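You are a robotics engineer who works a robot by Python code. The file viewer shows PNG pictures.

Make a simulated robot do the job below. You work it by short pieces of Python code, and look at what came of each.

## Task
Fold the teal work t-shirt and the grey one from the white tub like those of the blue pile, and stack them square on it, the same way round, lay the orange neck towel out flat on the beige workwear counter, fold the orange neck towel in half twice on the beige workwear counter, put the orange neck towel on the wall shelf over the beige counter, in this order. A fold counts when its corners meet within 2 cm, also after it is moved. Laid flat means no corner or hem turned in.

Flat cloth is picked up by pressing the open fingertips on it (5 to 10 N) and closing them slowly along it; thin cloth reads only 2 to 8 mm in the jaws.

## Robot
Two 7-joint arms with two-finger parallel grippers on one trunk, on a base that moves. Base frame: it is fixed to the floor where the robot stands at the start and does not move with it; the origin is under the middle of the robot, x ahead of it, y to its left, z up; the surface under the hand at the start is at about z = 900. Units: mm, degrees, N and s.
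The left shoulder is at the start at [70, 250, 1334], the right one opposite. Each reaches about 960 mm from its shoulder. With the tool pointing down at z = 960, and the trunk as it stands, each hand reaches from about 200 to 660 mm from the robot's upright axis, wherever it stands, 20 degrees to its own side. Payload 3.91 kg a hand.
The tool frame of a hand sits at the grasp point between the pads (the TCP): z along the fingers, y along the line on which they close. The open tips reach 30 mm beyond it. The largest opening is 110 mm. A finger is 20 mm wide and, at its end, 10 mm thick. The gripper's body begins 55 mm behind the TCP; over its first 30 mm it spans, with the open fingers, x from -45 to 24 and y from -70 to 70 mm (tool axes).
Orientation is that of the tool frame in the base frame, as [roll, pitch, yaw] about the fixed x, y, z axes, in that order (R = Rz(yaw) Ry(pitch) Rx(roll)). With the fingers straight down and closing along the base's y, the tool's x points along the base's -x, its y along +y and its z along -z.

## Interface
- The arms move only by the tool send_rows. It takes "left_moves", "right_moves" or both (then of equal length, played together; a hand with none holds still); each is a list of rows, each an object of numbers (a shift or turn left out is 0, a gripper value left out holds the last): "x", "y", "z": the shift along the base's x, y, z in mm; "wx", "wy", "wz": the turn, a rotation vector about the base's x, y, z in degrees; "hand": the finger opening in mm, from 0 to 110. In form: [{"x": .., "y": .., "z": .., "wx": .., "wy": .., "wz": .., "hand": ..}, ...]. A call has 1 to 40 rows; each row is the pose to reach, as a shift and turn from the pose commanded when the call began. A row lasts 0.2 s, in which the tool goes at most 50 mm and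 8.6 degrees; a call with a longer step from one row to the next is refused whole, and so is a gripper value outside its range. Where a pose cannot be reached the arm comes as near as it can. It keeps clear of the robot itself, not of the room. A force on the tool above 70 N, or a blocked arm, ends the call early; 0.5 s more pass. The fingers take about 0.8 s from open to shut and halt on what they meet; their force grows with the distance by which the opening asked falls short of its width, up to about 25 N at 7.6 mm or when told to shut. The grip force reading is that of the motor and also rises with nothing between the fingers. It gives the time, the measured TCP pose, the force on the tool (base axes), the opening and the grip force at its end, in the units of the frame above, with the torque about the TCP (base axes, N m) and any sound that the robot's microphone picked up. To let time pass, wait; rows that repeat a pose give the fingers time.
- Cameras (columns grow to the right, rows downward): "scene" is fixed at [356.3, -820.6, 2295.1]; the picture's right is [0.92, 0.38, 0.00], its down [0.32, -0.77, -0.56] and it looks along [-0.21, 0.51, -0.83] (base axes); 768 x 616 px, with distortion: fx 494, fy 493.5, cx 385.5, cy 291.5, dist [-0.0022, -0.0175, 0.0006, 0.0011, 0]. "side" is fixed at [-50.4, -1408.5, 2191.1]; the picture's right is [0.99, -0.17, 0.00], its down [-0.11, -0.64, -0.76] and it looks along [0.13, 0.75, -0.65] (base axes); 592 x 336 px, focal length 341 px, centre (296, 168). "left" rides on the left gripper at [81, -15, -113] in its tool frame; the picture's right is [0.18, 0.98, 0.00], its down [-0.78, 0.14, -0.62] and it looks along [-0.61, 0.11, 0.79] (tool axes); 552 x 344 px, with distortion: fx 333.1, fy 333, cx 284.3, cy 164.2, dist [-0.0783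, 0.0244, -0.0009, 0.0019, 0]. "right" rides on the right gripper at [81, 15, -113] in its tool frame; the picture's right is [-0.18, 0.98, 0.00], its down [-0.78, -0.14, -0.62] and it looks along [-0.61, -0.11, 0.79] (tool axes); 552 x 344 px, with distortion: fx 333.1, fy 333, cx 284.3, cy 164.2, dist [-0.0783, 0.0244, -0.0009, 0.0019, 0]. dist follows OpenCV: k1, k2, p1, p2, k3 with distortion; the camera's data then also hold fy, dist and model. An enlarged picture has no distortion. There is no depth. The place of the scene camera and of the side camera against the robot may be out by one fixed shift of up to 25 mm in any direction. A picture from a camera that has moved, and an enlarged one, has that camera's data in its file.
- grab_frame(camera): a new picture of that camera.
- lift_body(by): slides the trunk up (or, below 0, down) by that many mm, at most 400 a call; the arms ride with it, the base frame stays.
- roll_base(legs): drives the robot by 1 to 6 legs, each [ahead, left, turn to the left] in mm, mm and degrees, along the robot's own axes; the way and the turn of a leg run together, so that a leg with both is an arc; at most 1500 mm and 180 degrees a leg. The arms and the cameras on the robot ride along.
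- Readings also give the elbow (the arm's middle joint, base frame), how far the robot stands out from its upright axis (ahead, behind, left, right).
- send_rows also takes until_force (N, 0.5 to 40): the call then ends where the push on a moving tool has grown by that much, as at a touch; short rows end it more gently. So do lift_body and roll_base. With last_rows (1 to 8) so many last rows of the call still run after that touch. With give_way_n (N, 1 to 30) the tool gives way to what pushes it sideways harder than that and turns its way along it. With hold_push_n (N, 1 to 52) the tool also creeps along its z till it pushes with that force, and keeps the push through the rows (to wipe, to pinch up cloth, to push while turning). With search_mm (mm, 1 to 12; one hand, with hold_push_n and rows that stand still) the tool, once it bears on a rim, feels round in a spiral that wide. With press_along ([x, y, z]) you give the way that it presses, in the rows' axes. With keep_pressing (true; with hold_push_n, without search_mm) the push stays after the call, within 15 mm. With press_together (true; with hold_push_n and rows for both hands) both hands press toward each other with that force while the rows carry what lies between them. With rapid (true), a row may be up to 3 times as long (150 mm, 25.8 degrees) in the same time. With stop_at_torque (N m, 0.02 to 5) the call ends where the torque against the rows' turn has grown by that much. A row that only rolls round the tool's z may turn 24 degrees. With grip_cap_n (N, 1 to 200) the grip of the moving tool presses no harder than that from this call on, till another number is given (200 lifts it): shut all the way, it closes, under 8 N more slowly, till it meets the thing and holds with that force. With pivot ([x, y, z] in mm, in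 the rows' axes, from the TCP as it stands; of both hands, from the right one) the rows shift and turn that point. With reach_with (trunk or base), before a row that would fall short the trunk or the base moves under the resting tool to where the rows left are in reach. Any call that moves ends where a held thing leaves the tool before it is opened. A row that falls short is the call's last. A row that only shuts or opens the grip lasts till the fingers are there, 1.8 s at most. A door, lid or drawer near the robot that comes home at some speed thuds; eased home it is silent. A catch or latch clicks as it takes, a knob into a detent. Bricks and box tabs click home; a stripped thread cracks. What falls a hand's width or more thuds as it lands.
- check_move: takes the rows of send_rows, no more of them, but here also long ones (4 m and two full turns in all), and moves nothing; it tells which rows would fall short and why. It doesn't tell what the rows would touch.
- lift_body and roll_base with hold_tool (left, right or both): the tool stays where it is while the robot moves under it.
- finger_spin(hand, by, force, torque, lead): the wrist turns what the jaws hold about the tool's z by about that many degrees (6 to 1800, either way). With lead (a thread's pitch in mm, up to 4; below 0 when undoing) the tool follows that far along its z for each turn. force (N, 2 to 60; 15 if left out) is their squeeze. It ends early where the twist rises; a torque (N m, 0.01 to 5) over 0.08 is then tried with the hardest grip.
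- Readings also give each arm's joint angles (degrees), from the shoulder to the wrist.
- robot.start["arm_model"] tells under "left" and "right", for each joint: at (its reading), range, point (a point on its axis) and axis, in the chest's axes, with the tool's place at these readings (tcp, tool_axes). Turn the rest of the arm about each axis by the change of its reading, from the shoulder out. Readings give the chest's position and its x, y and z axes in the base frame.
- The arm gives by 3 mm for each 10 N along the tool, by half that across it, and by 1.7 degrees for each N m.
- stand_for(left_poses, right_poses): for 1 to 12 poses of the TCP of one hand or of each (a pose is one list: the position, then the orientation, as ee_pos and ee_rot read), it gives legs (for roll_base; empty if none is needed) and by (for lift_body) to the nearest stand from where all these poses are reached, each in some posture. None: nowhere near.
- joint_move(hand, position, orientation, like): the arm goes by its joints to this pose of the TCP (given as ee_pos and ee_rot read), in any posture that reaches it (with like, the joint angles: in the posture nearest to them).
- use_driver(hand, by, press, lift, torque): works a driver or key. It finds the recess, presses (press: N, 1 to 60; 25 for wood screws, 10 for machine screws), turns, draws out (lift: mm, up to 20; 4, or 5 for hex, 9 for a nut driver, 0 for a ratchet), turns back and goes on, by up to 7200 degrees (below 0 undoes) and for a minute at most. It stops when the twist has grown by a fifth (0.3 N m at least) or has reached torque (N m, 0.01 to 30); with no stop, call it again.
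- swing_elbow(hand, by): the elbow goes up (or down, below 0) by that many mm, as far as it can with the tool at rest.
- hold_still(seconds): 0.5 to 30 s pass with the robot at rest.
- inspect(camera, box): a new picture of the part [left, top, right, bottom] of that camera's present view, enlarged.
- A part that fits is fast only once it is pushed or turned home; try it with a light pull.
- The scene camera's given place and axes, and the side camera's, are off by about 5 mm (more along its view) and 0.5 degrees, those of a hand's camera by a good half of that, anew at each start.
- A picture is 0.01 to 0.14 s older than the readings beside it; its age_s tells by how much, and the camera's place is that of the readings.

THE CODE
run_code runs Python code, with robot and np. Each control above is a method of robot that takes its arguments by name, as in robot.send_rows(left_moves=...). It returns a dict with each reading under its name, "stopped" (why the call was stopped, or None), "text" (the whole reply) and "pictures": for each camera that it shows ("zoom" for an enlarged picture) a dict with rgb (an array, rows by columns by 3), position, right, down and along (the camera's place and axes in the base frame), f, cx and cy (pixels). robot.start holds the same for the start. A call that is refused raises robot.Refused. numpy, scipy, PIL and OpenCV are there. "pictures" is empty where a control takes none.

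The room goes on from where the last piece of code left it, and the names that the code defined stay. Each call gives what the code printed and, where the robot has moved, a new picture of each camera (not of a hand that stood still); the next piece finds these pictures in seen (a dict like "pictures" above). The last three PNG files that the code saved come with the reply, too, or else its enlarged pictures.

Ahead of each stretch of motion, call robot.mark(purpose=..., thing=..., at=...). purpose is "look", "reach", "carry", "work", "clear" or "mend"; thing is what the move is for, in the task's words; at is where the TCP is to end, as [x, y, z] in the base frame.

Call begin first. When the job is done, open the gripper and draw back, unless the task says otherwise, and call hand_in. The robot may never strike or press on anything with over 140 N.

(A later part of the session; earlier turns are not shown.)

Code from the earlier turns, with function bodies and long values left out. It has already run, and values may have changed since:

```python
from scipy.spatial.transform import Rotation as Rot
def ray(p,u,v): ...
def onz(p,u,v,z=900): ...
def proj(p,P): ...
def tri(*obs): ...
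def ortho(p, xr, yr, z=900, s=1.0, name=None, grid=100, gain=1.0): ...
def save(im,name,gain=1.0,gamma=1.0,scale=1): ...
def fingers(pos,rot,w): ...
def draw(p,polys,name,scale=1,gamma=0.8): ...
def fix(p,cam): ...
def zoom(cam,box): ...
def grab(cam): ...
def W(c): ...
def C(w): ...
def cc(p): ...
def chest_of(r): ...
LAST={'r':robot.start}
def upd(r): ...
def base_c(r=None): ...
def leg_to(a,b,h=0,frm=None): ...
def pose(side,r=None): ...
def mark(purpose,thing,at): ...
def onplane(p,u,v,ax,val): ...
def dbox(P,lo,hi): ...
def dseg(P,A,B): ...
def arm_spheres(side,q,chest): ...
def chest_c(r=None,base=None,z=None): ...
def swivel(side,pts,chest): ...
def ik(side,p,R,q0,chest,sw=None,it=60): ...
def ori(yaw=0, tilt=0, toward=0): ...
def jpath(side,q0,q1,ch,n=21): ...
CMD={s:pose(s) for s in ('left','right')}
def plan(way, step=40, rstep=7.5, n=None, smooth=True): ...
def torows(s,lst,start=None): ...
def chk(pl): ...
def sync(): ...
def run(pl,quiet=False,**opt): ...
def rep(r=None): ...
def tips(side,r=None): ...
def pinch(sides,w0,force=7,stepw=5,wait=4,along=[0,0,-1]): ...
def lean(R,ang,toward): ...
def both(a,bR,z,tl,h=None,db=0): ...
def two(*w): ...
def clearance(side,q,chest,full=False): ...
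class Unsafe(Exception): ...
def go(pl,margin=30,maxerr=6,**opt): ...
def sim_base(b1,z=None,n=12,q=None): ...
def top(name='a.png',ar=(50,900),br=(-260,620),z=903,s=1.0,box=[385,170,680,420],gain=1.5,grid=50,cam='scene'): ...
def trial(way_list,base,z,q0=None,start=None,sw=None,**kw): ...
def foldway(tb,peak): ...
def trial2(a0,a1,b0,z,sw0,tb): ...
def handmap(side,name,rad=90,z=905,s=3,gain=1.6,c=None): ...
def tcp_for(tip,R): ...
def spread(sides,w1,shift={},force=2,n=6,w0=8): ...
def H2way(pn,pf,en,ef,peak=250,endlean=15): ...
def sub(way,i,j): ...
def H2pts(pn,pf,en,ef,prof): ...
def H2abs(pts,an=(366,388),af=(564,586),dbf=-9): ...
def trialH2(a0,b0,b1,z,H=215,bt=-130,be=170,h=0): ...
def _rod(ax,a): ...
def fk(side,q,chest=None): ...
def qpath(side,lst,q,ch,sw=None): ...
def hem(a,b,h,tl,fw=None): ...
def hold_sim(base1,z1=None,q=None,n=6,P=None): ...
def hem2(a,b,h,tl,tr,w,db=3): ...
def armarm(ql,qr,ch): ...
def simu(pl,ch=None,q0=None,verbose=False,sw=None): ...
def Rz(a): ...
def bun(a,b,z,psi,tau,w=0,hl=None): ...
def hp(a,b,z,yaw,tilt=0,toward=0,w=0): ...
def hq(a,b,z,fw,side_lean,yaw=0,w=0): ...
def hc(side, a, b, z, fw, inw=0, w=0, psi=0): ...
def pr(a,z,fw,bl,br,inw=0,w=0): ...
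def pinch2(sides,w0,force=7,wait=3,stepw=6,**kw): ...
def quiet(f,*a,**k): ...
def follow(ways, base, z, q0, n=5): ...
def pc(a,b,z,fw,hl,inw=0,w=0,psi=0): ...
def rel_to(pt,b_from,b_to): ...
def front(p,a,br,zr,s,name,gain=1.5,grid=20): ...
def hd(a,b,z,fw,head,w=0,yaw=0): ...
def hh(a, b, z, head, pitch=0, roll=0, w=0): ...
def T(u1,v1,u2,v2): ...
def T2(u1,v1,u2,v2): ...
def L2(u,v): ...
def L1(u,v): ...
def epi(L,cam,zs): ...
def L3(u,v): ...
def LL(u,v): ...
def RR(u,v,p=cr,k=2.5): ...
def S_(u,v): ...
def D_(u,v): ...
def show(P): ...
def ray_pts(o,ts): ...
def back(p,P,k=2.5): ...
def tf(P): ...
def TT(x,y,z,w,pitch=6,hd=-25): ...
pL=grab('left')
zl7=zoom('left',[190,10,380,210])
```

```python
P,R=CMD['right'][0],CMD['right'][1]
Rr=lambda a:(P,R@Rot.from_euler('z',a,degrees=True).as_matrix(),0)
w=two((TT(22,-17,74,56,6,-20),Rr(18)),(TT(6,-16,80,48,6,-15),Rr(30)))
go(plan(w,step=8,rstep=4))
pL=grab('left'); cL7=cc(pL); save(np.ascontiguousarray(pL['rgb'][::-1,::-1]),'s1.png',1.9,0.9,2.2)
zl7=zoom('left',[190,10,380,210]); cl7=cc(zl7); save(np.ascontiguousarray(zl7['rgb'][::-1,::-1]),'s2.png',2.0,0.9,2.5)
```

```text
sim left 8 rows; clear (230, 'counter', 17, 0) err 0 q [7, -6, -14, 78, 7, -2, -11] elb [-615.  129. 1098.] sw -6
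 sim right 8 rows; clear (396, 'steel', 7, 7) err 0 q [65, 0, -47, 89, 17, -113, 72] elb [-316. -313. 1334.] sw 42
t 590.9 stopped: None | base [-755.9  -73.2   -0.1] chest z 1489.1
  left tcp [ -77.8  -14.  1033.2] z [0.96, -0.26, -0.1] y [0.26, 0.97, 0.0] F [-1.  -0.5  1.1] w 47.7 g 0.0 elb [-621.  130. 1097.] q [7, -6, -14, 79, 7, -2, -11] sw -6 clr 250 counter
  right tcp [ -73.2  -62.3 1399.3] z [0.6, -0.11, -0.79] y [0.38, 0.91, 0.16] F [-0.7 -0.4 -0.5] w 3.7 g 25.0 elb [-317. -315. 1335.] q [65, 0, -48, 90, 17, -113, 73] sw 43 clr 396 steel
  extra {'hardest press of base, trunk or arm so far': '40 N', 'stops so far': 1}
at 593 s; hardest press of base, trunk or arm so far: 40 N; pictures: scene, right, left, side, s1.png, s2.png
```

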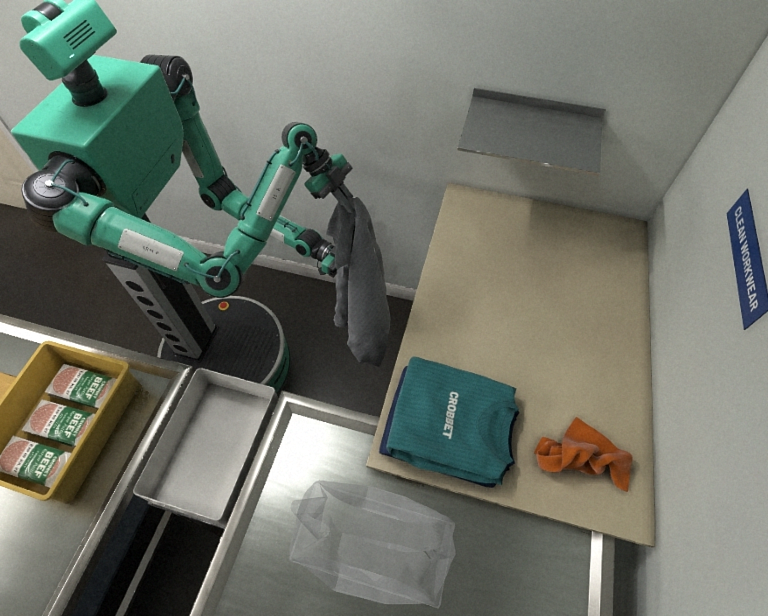

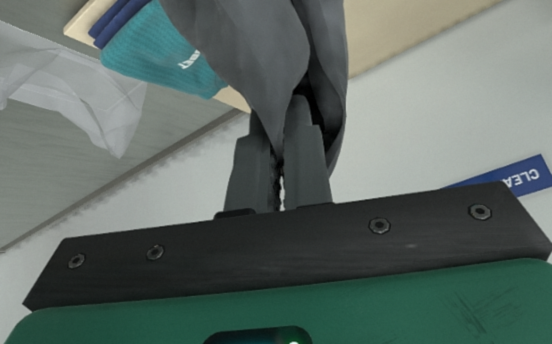

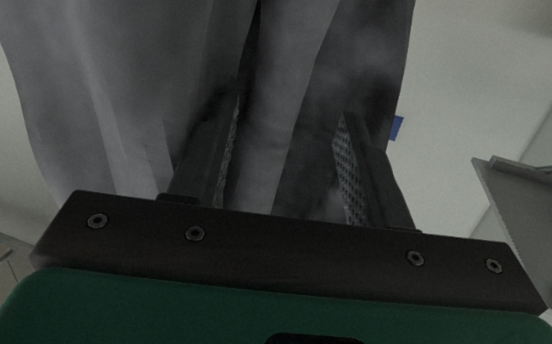

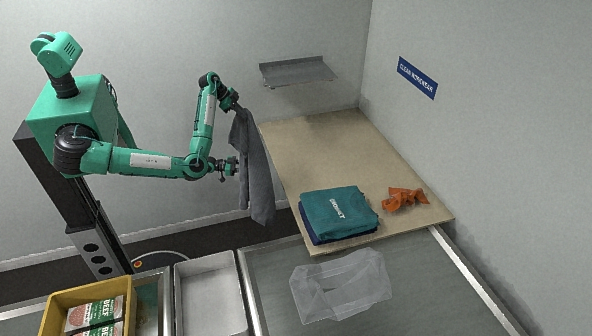

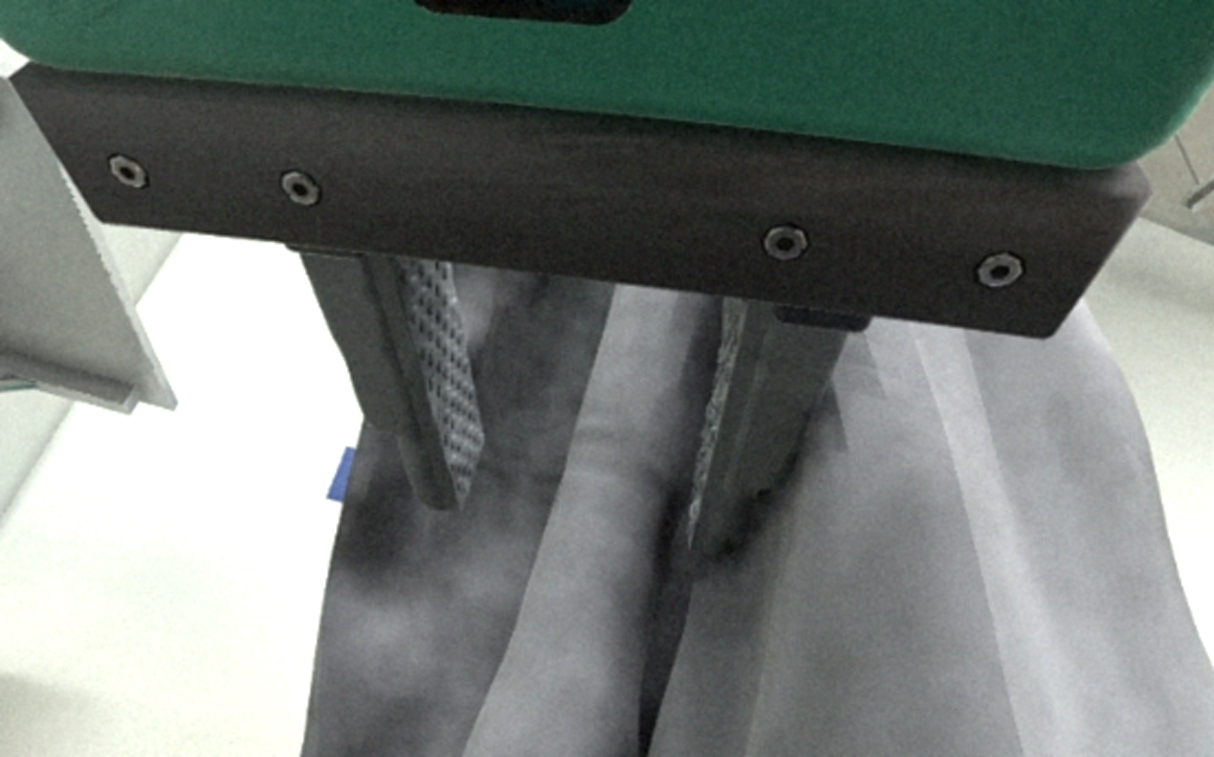

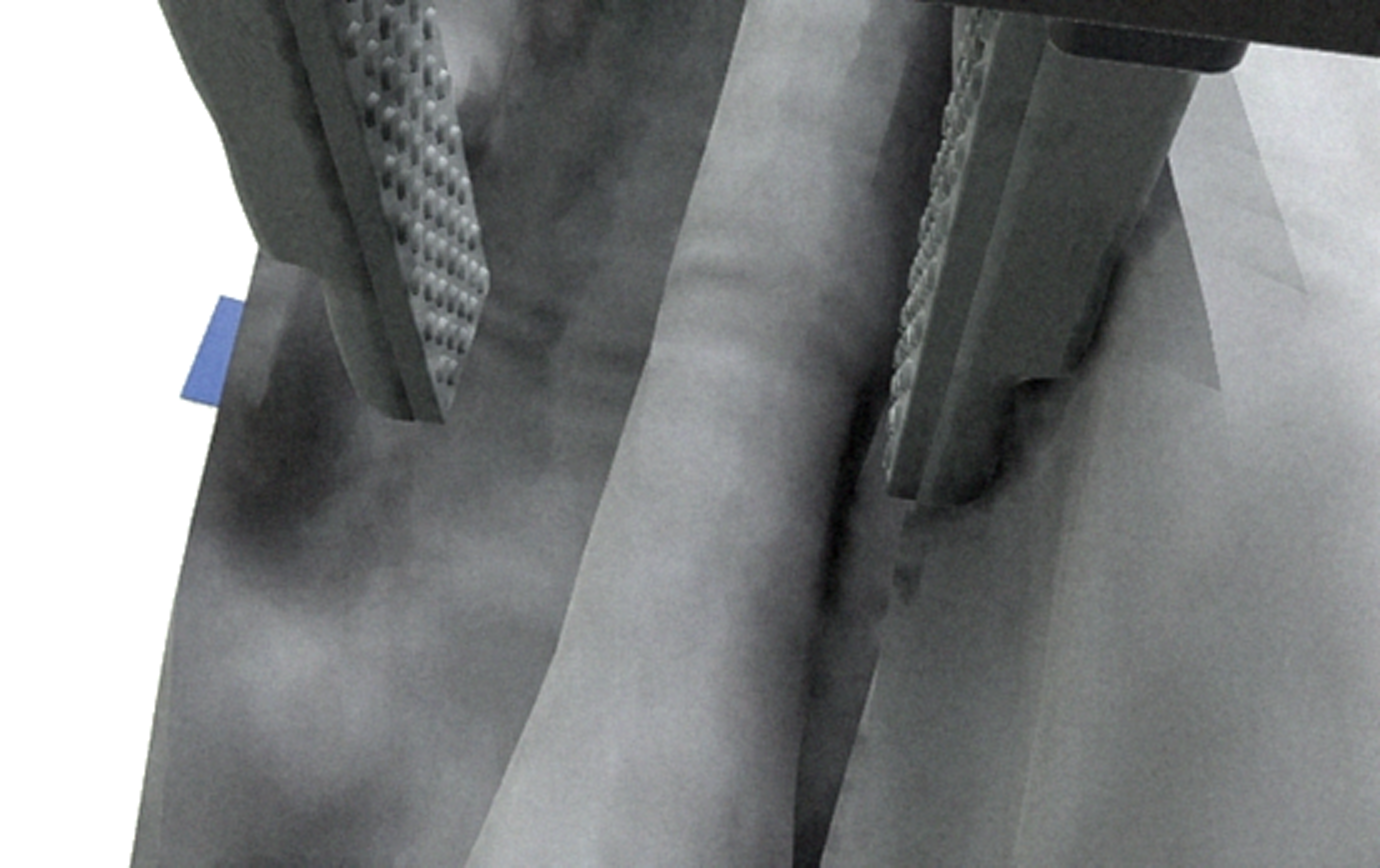

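```python
go(plan({'left':[TT(6,-15,90,40,6,-15),TT(6,-14,96,22,6,-15),TT(6,-14,97,0,6,-15)]},n=6),quiet=True)
r=upd(robot.send_rows(left_moves=[{'hand':0}]*2,grip_cap_n=30)); rep()
pL=grab('left'); cL7=cc(pL); save(np.ascontiguousarray(pL['rgb'][::-1,::-1]),'s1.png',1.9,0.9,2.2)
zl7=zoom('left',[220,30,360,210]); cl7=cc(zl7); save(np.ascontiguousarray(zl7['rgb'][::-1,::-1]),'s2.png',2.0,0.9,2.5)
```

```text
sim left 6 rows; clear (231, 'counter', 17, 5) err 0 q [10, -7, -13, 74, 7, -1, -11] elb [-598.  125. 1101.] sw -6
t 601.3 stopped: None | base [-755.9  -73.2   -0.1] chest z 1489.1
  left tcp [ -60.9  -18.8 1032.3] z [0.96, -0.25, -0.1] y [0.25, 0.97, -0.0] F [-0.7 -0.   1.1] w 3.0 g 3.4 elb [-603.  122. 1101.] q [9, -7, -13, 75, 6, -2, -11] sw -6 clr 236 counter
  right tcp [ -73.7  -63.2 1399.3] z [0.6, -0.11, -0.79] y [0.38, 0.91, 0.16] F [-0.1 -0.1 -1. ] w 3.7 g 24.7 elb [-317. -315. 1335.] q [65, 0, -48, 90, 18, -113, 73] sw 43 clr 396 steel
  extra {'left_mean force': [-0.7, -0.05, 1.15], 'right_mean force': [-0.12, -0.36, -0.72], 'hardest press of base, trunk or arm so far': '40 N', 'stops so far': 1}
at 602 s; hardest press of base, trunk or arm so far: 40 N; pictures: scene, left, side, s1.png, s2.png
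```

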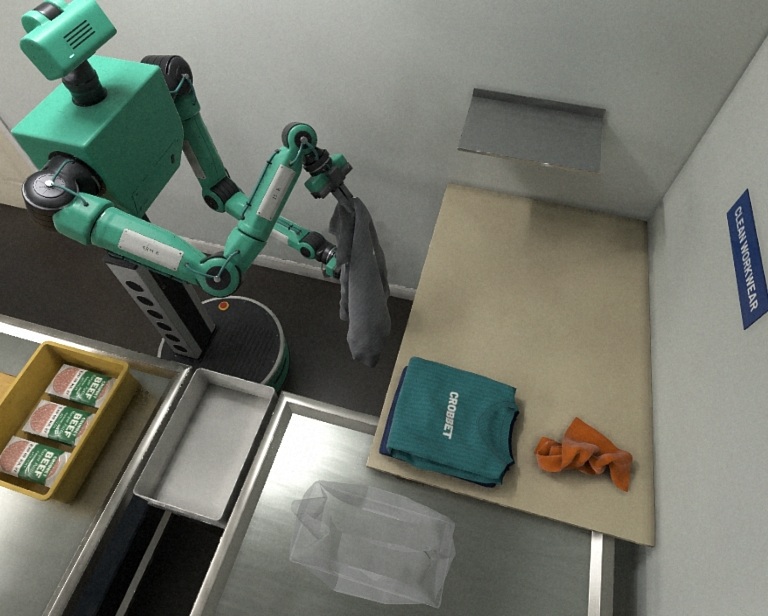

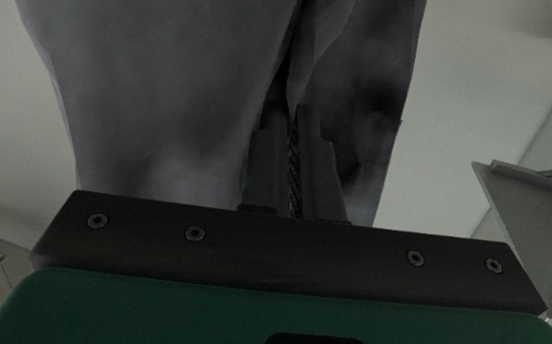

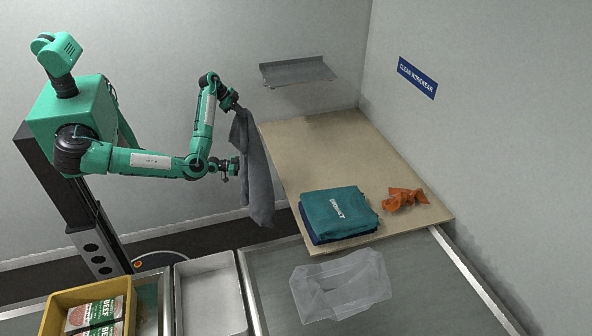

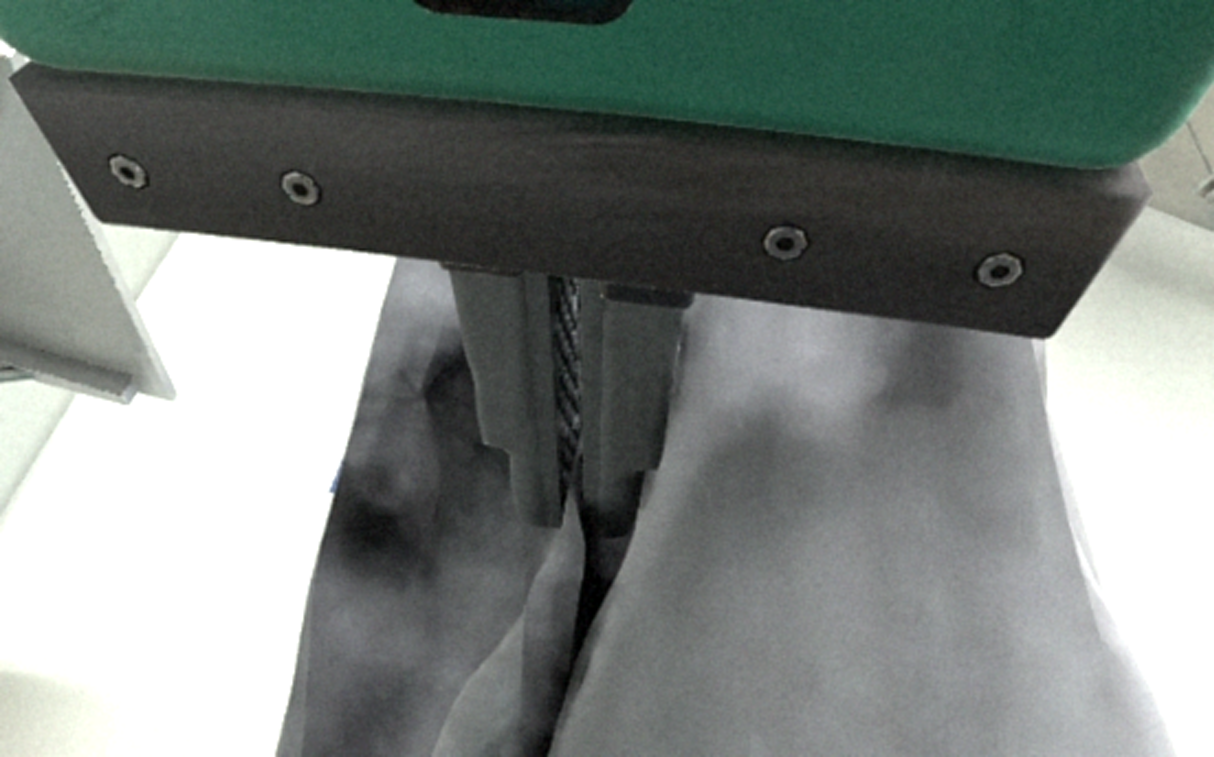

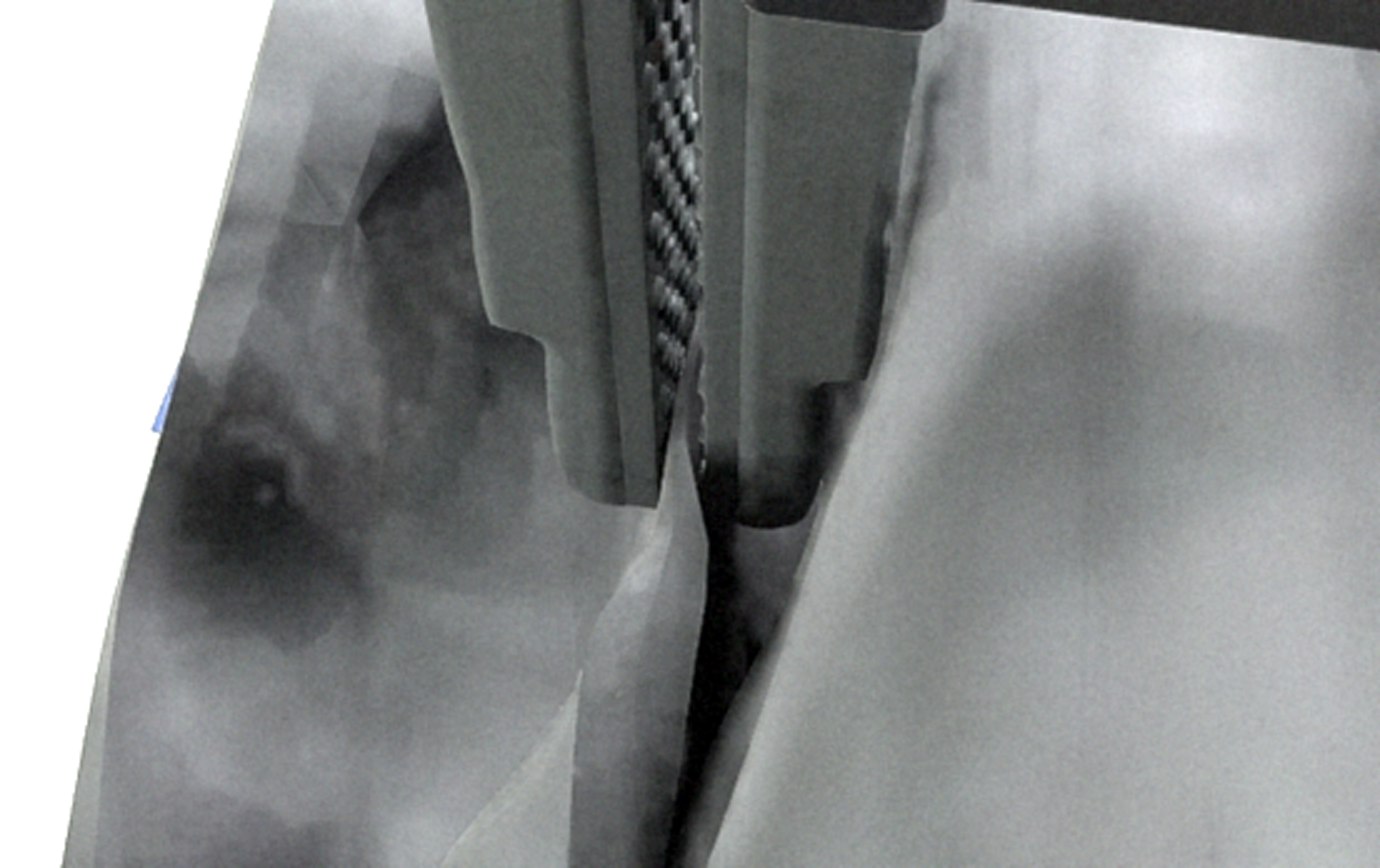

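```python
r=upd(robot.send_rows(left_moves=[{'hand':0}]*3,grip_cap_n=20)); print(r['left_width'],r['left_grip_force'])
mark('carry','grey work t-shirt',(-120,80,1090))
go(plan({'left':[TT(2,0,50,0,6,-20),hh(-125,70,1062,-35,5,0,0)]},step=16))
pL=grab('left'); cL7=cc(pL); save(np.ascontiguousarray(pL['rgb'][::-1,::-1]),'s1.png',1.7,0.9,2.2)
zl7=zoom('left',[220,30,360,210]); cl7=cc(zl7); save(np.ascontiguousarray(zl7['rgb'][::-1,::-1]),'s2.png',1.8,0.9,2.5)
zd=zoom('side',[200,110,270,190]); cd=cc(zd); save(zd['rgb'],'s3.png',1.4,1.0,2.4)
```

```text
2.6 25.2
 sim left 9 rows; clear (139, 'lwall', 7, 8) err 0 q [10, 35, -39, 93, 27, 5, 7] elb [-609.  391. 1161.] sw 53
t 605.7 stopped: None | base [-755.9  -73.2   -0.1] chest z 1489.2
  left tcp [-149.6   87.7 1065.2] z [0.81, -0.57, -0.09] y [0.57, 0.82, -0.0] F [-0.7 -0.1  1. ] w 2.2 g 24.8 elb [-613.  392. 1161.] q [10, 35, -39, 94, 26, 5, 7] sw 53 clr 137 lwall
  right tcp [ -73.9  -61.7 1399.2] z [0.6, -0.11, -0.79] y [0.37, 0.91, 0.16] F [-0.6 -0.4 -0.6] w 3.7 g 24.7 elb [-317. -315. 1335.] q [65, 1, -48, 90, 18, -113, 73] sw 43 clr 396 steel
  extra {'hardest press of base, trunk or arm so far': '40 N', 'stops so far': 1}
at 608 s; hardest press of base, trunk or arm so far: 40 N; pictures: scene, left, side, s1.png, s2.png, s3.png
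```

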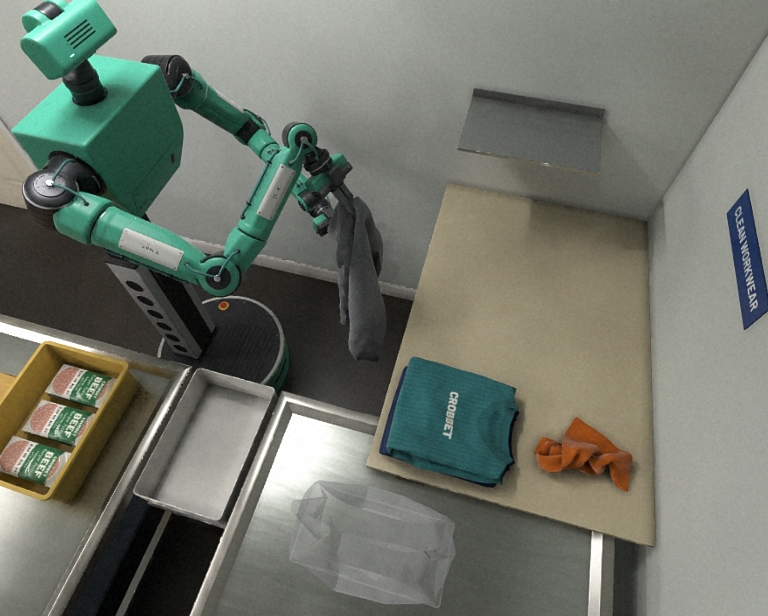

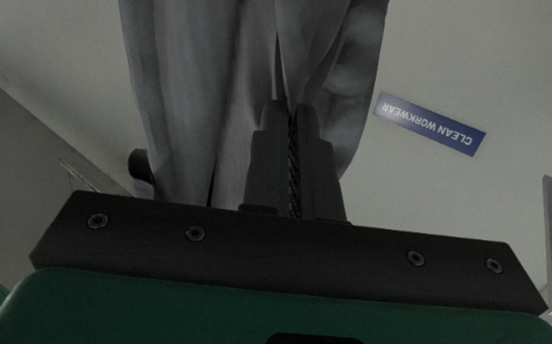

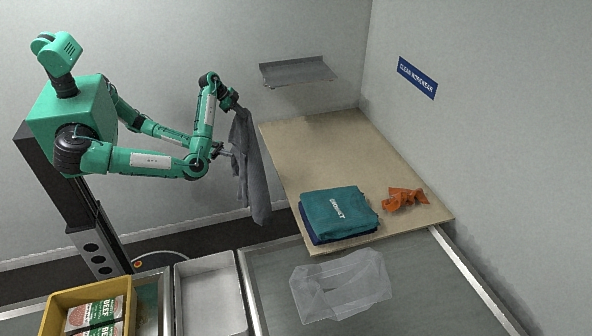

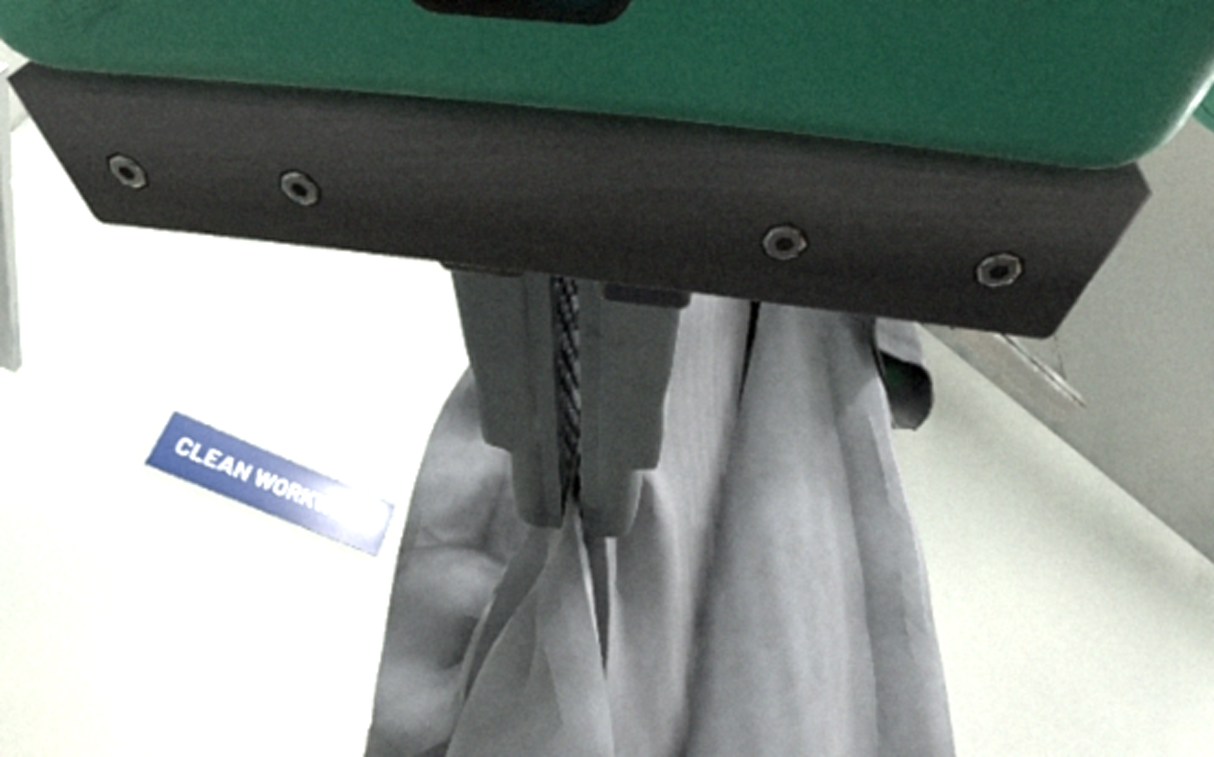

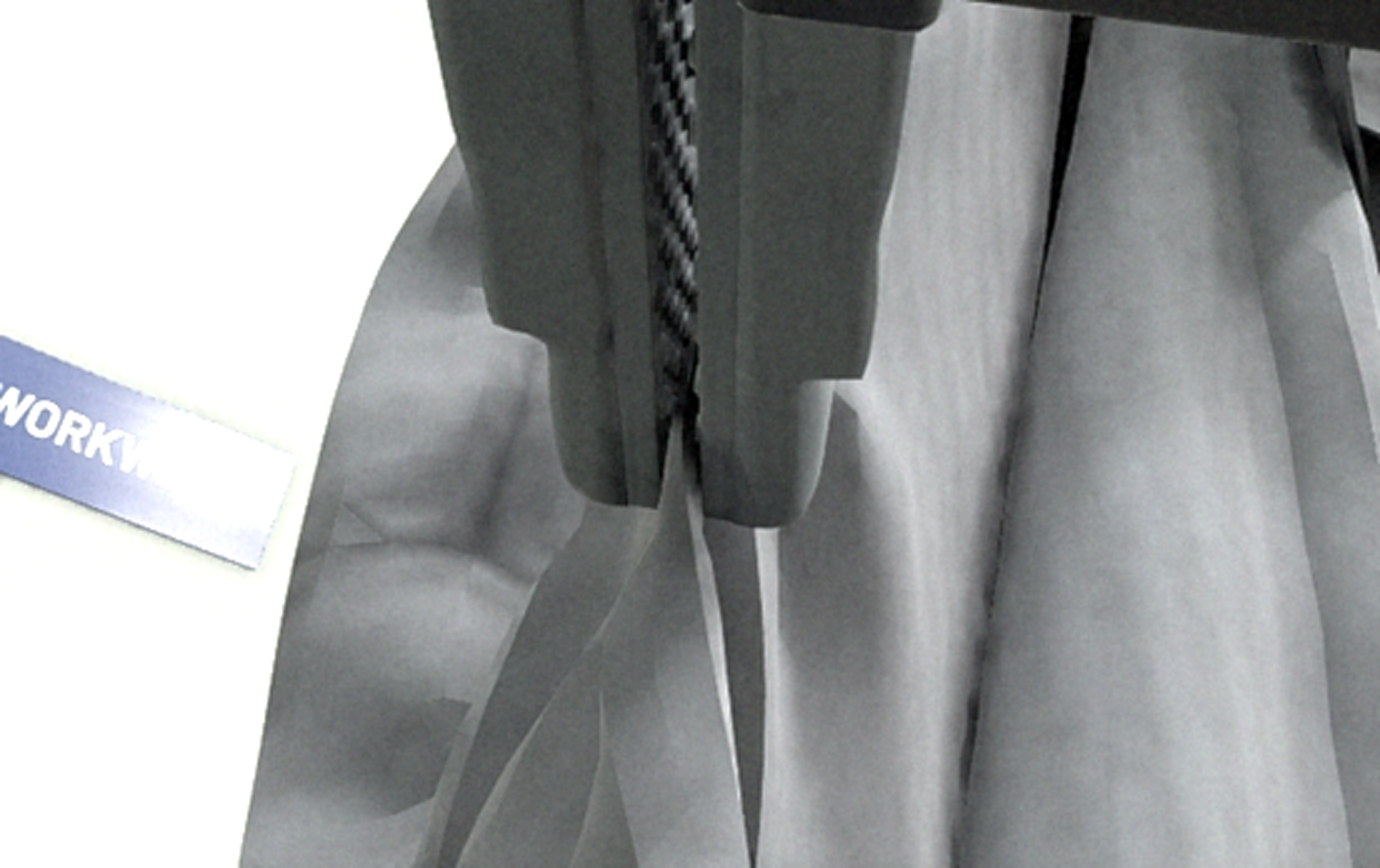

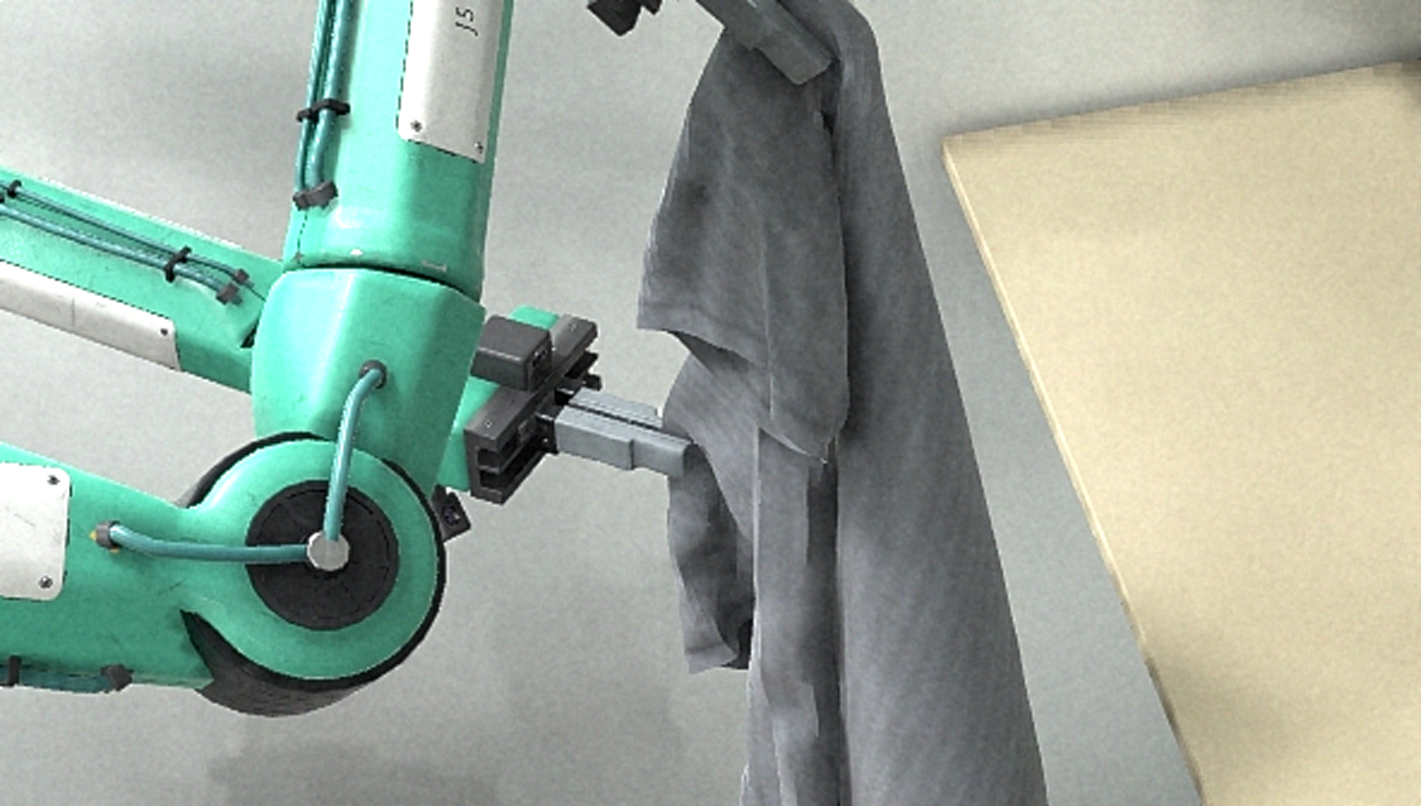

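```python
def sh(a,z,c,fwl=15,fwr=15,inl=10,inr=35,half=(205,180),da=20,w=0):
    return (hc('left',a,c+half[0],z,fwl,inl,w),hc('right',a-da,c-half[1],z-da*0,fwr,inr,w))
r=LAST['r']; B=base_c()
w1=two((hh(-95,150,1120,-35,25,25,0),hc('right',-60,-75,1340,30,30,0,-55)),(hc('left',-50,250,1170,45,25,0,0),hc('right',-60,-85,1260,30,35,0,-20)),(hc('left',-30,290,1190,30,10,0,0),hc('right',-30,-90,1170,25,35,0,0)))
for P in w1['left']: show(P)
for P in w1['right']: show(P)
pl=plan(w1,step=28)
print(type(pl), pl.keys() if isinstance(pl,dict) else len(pl))
out=trial([w1],B,1489)
print(out if not isinstance(out,dict) else {k:np.round(v) for k,v in out.items()})
```

```text
[-117.  166. 1133.] x [-0.1  0.6 -0.8] y [0.7 0.6 0.4] z [ 0.7 -0.5 -0.4]
[ -69.  263. 1189.] x [ 0.3  0.9 -0.3] y [0.7 0.  0.7] z [ 0.6 -0.4 -0.6]
[ -45.  295. 1216.] x [ 0.1  1.  -0.1] y [0.9 0.  0.5] z [ 0.5 -0.2 -0.8]
[ -80.  -73. 1362.] x [-0.6 -0.7 -0.4] y [-0.5  0.7 -0.5] z [ 0.7 -0.1 -0.8]
[ -77.  -97. 1281.] x [-0.  -0.9 -0.5] y [-0.8  0.3 -0.5] z [ 0.6  0.4 -0.7]
[ -40. -107. 1192.] x [ 0.2 -0.8 -0.5] y [-0.9  0.  -0.4] z [ 0.3  0.6 -0.7]
<class 'dict'> dict_keys(['left', 'right'])
 sim left 18 rows; clear (10, 'lwall', 7, 12) err 0 q [96, 55, -115, 89, 84, -39, -55] elb [-444.  495. 1505.] sw 108
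 sim right 18 rows; clear (302, 'pile', 19, 17) err 0 q [61, 26, -67, 81, 71, -53, -52] elb [-364. -482. 1316.] sw 67
{'left': array([  96.,   55., -115.,   89.,   84.,  -39.,  -55.]), 'right': array([ 61.,  26., -67.,  81.,  71., -53., -52.])}
at 608 s; hardest press of base, trunk or arm so far: 40 N; pictures: none, as the robot has not moved
```

```python
ch=chest_c(); ql=np.array(r['left_joint angles']); qr=np.array(r['right_joint angles'])
WR=[hc('right',-60,-75,1340,30,30,0,-55),hc('right',-60,-85,1260,30,35,0,-20),hc('right',-30,-90,1170,25,35,0,0)]
opts={'A':w1['left'],
'B':[hh(-95,150,1120,-15,10,20,0),hh(-50,250,1170,-5,25,60,0),hc('left',-30,290,1190,40,10,0,0)],
'C':[hh(-80,150,1130,-10,0,30,0),hc('left',-40,250,1180,75,10,0,0),hc('left',-10,290,1190,45,10,0,0)]}
for k,WL in opts.items():
    for sw in (None,20,0):
        q=ql if sw is None else ik('left',CMD['left'][0],CMD['left'][1],ql,ch,sw,200)[0]
        print(k,sw,q.round(),fk('left',q,ch)[2][3].round())
        trial([{'left':WL}],B,1489,q0={'left':q,'right':qr})
```

```text
A None [ 10.  35. -39.  94.  26.   5.   7.] [-612.  393. 1160.]
 sim left 13 rows; clear (11, 'lwall', 7, 7) err 0 q [102, 53, -124, 89, 87, -35, -54] elb [-437.  487. 1529.] sw 114
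A 20 [ -0.  14. -11.  93. -90.  24. 102.] [-668.  268. 1100.]
 sim left 13 rows; clear (72, 'lwall', 7, 10) err 0 q [42, 44, -32, 89, -126, 75, 110] elb [-476.  448. 1283.] sw 54
A 0 [  -1.    0.    3.   93. -101.   39.  100.] [-674.  177. 1089.]
 sim left 13 rows; clear (126, 'lwall', 7, 11) err 0 q [37, 35, -18, 89, -134, 83, 103] elb [-473.  403. 1237.] sw 39
B None [ 10.  35. -39.  94.  26.   5.   7.] [-612.  393. 1160.]
 sim left 14 rows; clear (37, 'lwall', 7, 12) err 0 q [46, 54, -47, 94, 55, -56, -62] elb [-500.  492. 1326.] sw 69
B 20 [ -0.  14. -11.  93. -90.  24. 102.] [-668.  268. 1100.]
 sim left 14 rows; clear (131, 'lwall', 7, 13) err 0 q [30, 34, -13, 94, -139, 74, 101] elb [-503.  399. 1211.] sw 37
B 0 [  -1.    0.    3.   93. -101.   39.  100.] [-674.  177. 1089.]
 sim left 14 rows; clear (161, 'lwall', 19, 13) err 0 q [29, 26, -4, 94, -145, 80, 93] elb [-496.  352. 1184.] sw 25
C None [ 10.  35. -39.  94.  26.   5.   7.] [-612.  393. 1160.]
 sim left 18 rows; clear (29, 'lwall', 7, 16) err 0 q [51, 56, -56, 92, 53, -47, -58] elb [-493.  497. 1346.] sw 75
C 20 [ -0.  14. -11.  93. -90.  24. 102.] [-668.  268. 1100.]
 sim left 18 rows; clear (148, 'lwall', 7, 17) err 0 q [29, 31, -10, 92, -141, 69, 97] elb [-501.  382. 1200.] sw 34
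C 0 [  -1.    0.    3.   93. -101.   39.  100.] [-674.  177. 1089.]
 sim left 18 rows; clear (161, 'lwall', 19, 17) err 0 q [28, 21, 1, 92, -149, 76, 88] elb [-491.  322. 1171.] sw 19
at 608 s; hardest press of base, trunk or arm so far: 40 N; pictures: none, as the robot has not moved
```

```python
for P1 in (hh(-100,120,1110,-25,25,20,0),hh(-90,130,1120,-20,20,35,0)):
    o=trial([{'left':[P1]}],B,1489)
    q=ik('left',P1[0],P1[1],o['left'],ch,10,200)[0]; print('swing',q.round(),fk('left',q,ch)[2][3].round())
    o=trial([{'left':[hh(-50,240,1165,-5,35,65,0),hc('left',-30,290,1190,30,10,0,0)]}],B,1489,q0={'left':q,'right':qr})
```

```text
sim left 4 rows; clear (115, 'lwall', 7, 3) err 0 q [16, 38, -34, 106, 20, -32, 2] elb [-585.  415. 1184.] sw 52
swing [  4.   8.  -2. 106.  33. -49. -45.] [-634.  231. 1096.]
 sim left 10 rows; clear (136, 'lwall', 7, 9) err 0 q [36, 34, -15, 89, 44, -85, -79] elb [-472.  394. 1230.] sw 37
 sim left 6 rows; clear (131, 'lwall', 7, 5) err 0 q [13, 35, -31, 105, 9, -30, -6] elb [-596.  399. 1169.] sw 48
swing [  4.   8.  -3. 106.  30. -41. -56.] [-640.  230. 1095.]
 sim left 9 rows; clear (152, 'lwall', 7, 8) err 0 q [36, 31, -12, 89, 41, -87, -81] elb [-470.  378. 1220.] sw 32
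at 608 s; hardest press of base, trunk or arm so far: 40 N; pictures: none, as the robot has not moved
```

```python
mark('carry','grey work t-shirt',(-45,295,1216))
go(plan(two((hh(-90,130,1120,-20,20,35,0),hc('right',-60,-70,1360,30,28,0,-62))),step=25,rstep=6),quiet=True)
e=LAST['r']['left_elbow'][2]; print(e)
r=upd(robot.swing_elbow(hand='left',by=float(1098-e))); sync(); rep()
w2=two((hh(-55,235,1165,-5,35,65,0),hc('right',-55,-80,1270,30,35,0,-25)),(hc('left',-30,280,1190,30,10,0,0),hc('right',-35,-85,1170,25,35,0,0)))
pl=plan(w2,step=22,rstep=5)
for a,b in zip(pl['left'],pl['right']):
    ta=a[0]+30*a[1][:,2]; tb=b[0]+30*b[1][:,2]; print(round(np.linalg.norm(ta-tb)),end=' ')
print()
go(pl,margin=60)
zs=zoom('scene',[250,100,450,380]); cs=cc(zs); save(zs['rgb'],'s2.png',1.5,0.9,1.5)
zd=zoom('side',[190,70,300,230]); cd=cc(zd); save(zd['rgb'],'s3.png',1.4,0.9,2.4)
```

```text
sim left 11 rows; clear (129, 'lwall', 7, 10) err 0 q [13, 36, -31, 106, 9, -30, -5] elb [-595.  401. 1170.] sw 48
 sim right 11 rows; clear (400, 'steel', 7, 0) err 0 q [74, 8, -64, 91, 31, -108, 25] elb [-299. -361. 1389.] sw 62
1168.0
t 612.8 stopped: None | base [-755.9  -73.2   -0.1] chest z 1489.8
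  left tcp [-116.2  139.6 1130. ] z [0.88, -0.32, -0.34] y [0.47, 0.7, 0.54] F [-1.  -0.2  1.1] w 2.2 g 24.7 elb [-640.  267. 1103.] q [4, 14, -8, 106, 28, -39, -48] sw 18 clr 262 lwall
  right tcp [ -77.9  -65.8 1383.2] z [0.62, -0.17, -0.76] y [-0.4, 0.76, -0.5] F [-0.1  0.1 -0.6] w 3.7 g 25.1 elb [-300. -362. 1392.] q [74, 8, -64, 91, 31, -109, 25] sw 62 clr 426 shelf
  extra {'hardest press of base, trunk or arm so far': '40 N', 'stops so far': 1}
315 315 316 318 320 323 326 330 334 337 342 347 352 359 366 
 sim left 15 rows; clear (133, 'lwall', 7, 14) err 0 q [37, 35, -18, 90, 45, -84, -77] elb [-471.  397. 1234.] sw 39
 sim right 15 rows; clear (305, 'pile', 19, 14) err 0 q [60, 26, -67, 82, 70, -53, -50] elb [-362. -483. 1314.] sw 66
t 617.2 stopped: None | base [-755.9  -73.2   -0.1] chest z 1490.7
  left tcp [ -44.4  285.1 1215.4] z [0.49, -0.17, -0.85] y [0.87, 0.0, 0.5] F [-0.5  0.4 -0.4] w 2.2 g 25.1 elb [-474.  398. 1234.] q [36, 35, -17, 91, 44, -84, -76] sw 39 clr 131 lwall
  right tcp [ -44.8 -101.9 1191.2] z [0.34, 0.58, -0.74] y [-0.91, 0.0, -0.42] F [-0.6  0.7 -0.5] w 3.7 g 24.7 elb [-366. -485. 1312.] q [60, 26, -66, 83, 70, -53, -50] sw 66 clr 308 pile
  extra {'hardest press of base, trunk or arm so far': '40 N', 'stops so far': 1}
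at 619 s; hardest press of base, trunk or arm so far: 40 N; pictures: scene, right, left, side, s2.png, s3.png
```

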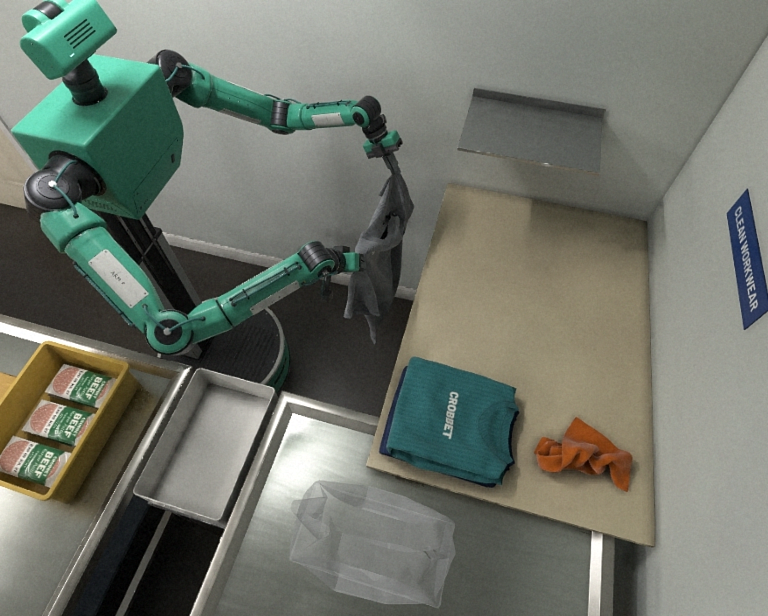

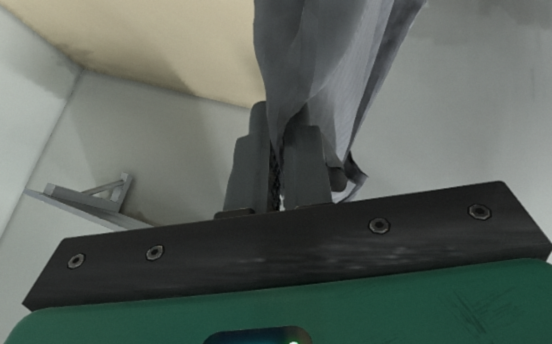

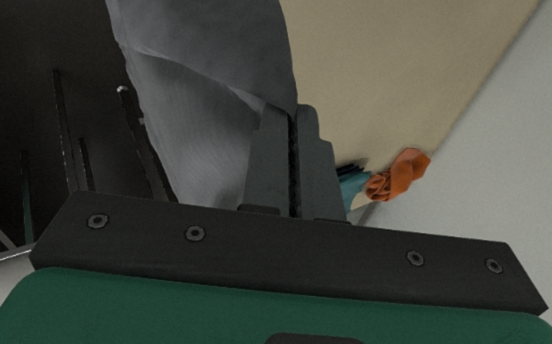

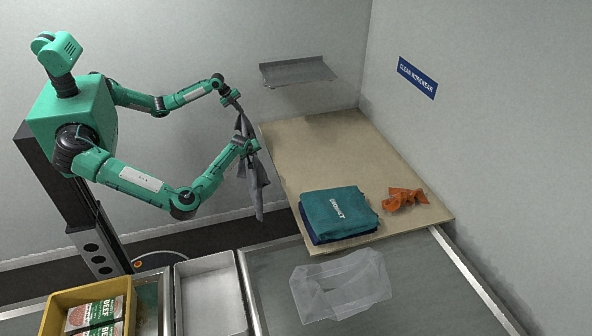

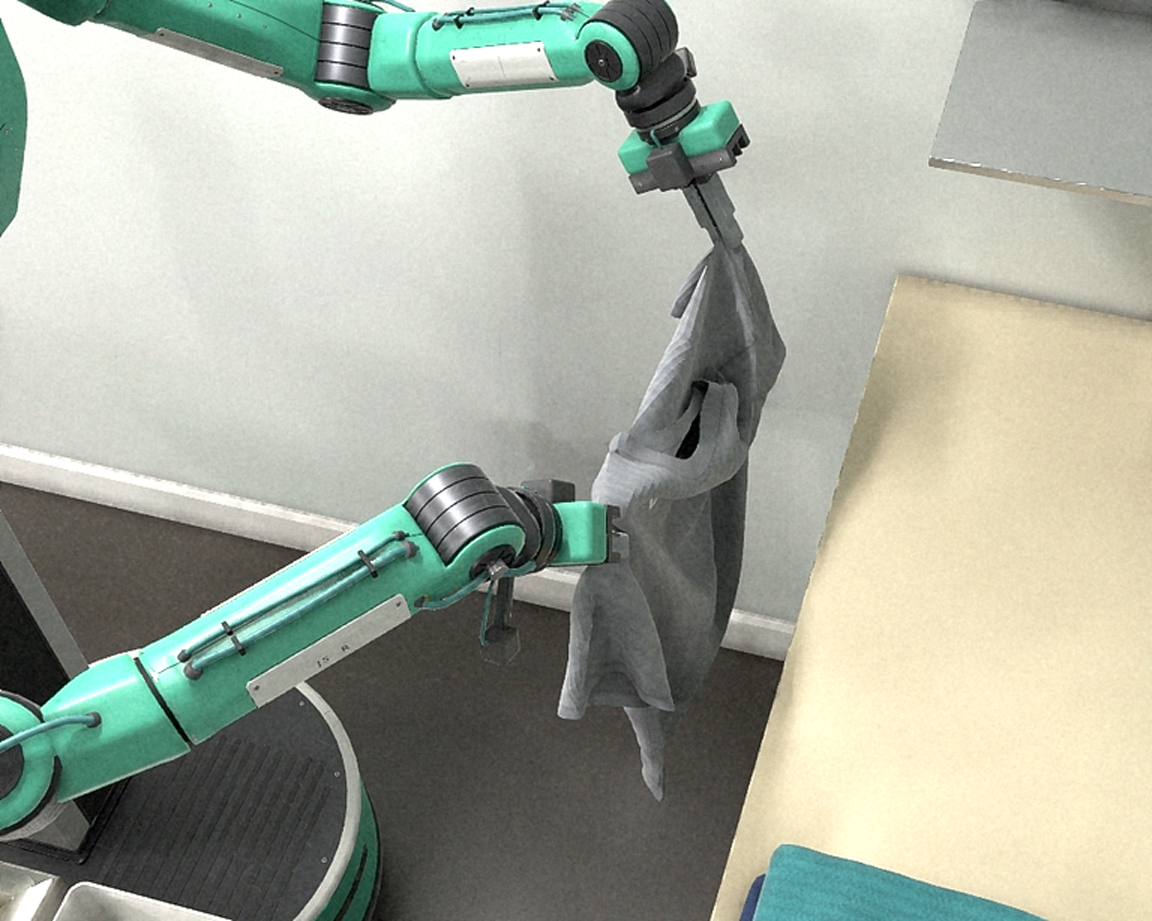

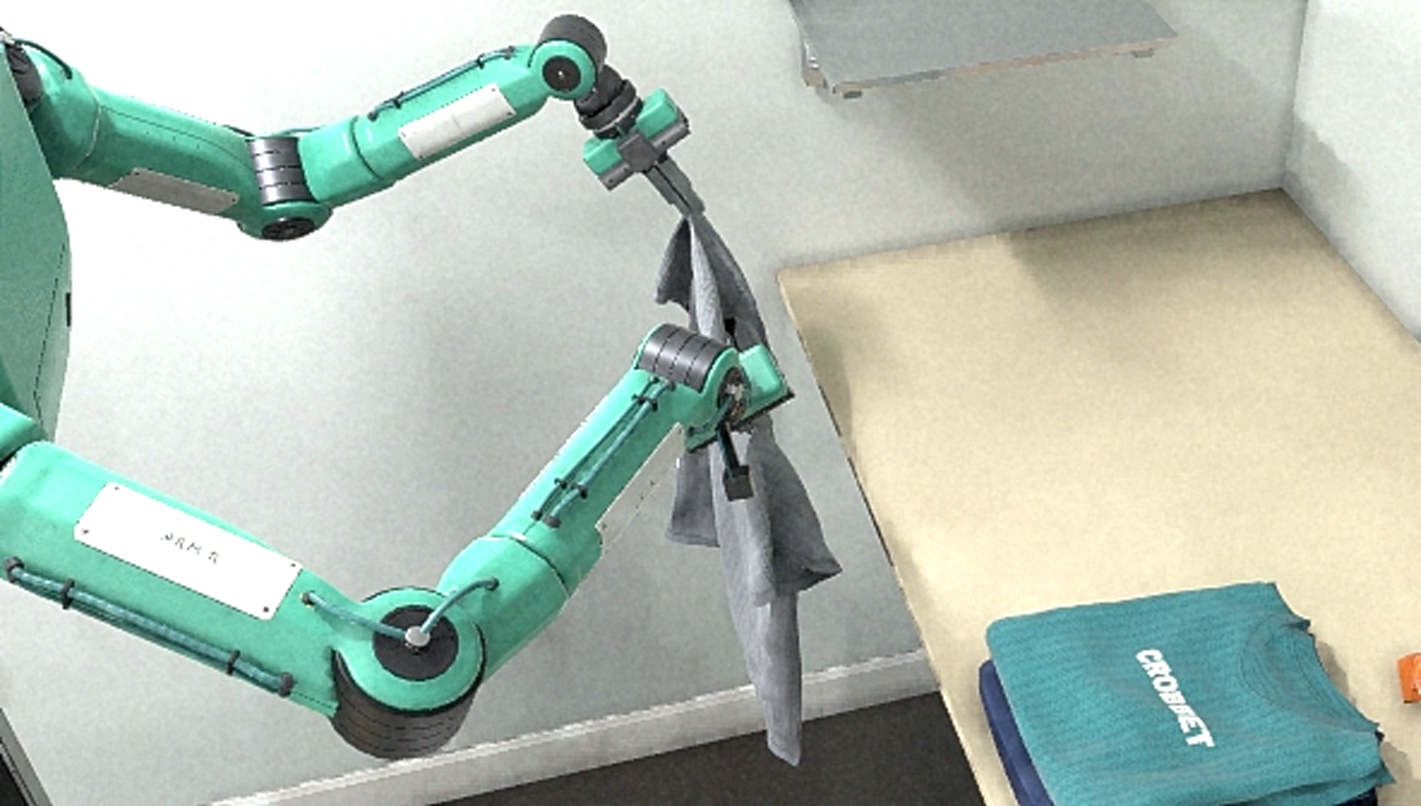

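```python
go(plan(two((hc('left',-20,290,1180,35,10,0,0),hc('right',-30,-97,1160,35,35,0,0))),n=5),margin=60)
zs=zoom('scene',[330,160,430,300]); cs=cc(zs); save(zs['rgb'],'s2.png',1.5,0.9,1.5)
zd=zoom('side',[220,95,280,170]); cd=cc(zd); save(zd['rgb'],'s3.png',1.4,0.9,2.4)
```

```text
sim left 5 rows; clear (131, 'lwall', 7, 4) err 0 q [34, 35, -16, 89, 43, -77, -79] elb [-483.  399. 1225.] sw 39
 sim right 5 rows; clear (294, 'pile', 19, 4) err 0 q [57, 29, -67, 86, 60, -45, -50] elb [-380. -500. 1299.] sw 66
t 620.7 stopped: None | base [-755.9  -73.2   -0.1] chest z 1490.7
  left tcp [ -37.5  294.7 1204.1] z [0.57, -0.17, -0.8] y [0.82, -0.0, 0.58] F [-0.6 -0.9  0.1] w 2.2 g 24.5 elb [-488.  400. 1225.] q [33, 35, -16, 90, 44, -77, -79] sw 39 clr 129 lwall
  right tcp [ -43.7 -114.2 1180.4] z [0.47, 0.57, -0.67] y [-0.82, -0.0, -0.57] F [-0.5  0.6 -0.5] w 3.7 g 25.1 elb [-383. -502. 1299.] q [57, 29, -67, 87, 60, -46, -50] sw 66 clr 298 pile
  extra {'hardest press of base, trunk or arm so far': '40 N', 'stops so far': 1}
at 622 s; hardest press of base, trunk or arm so far: 40 N; pictures: scene, right, left, side, s2.png, s3.png
```

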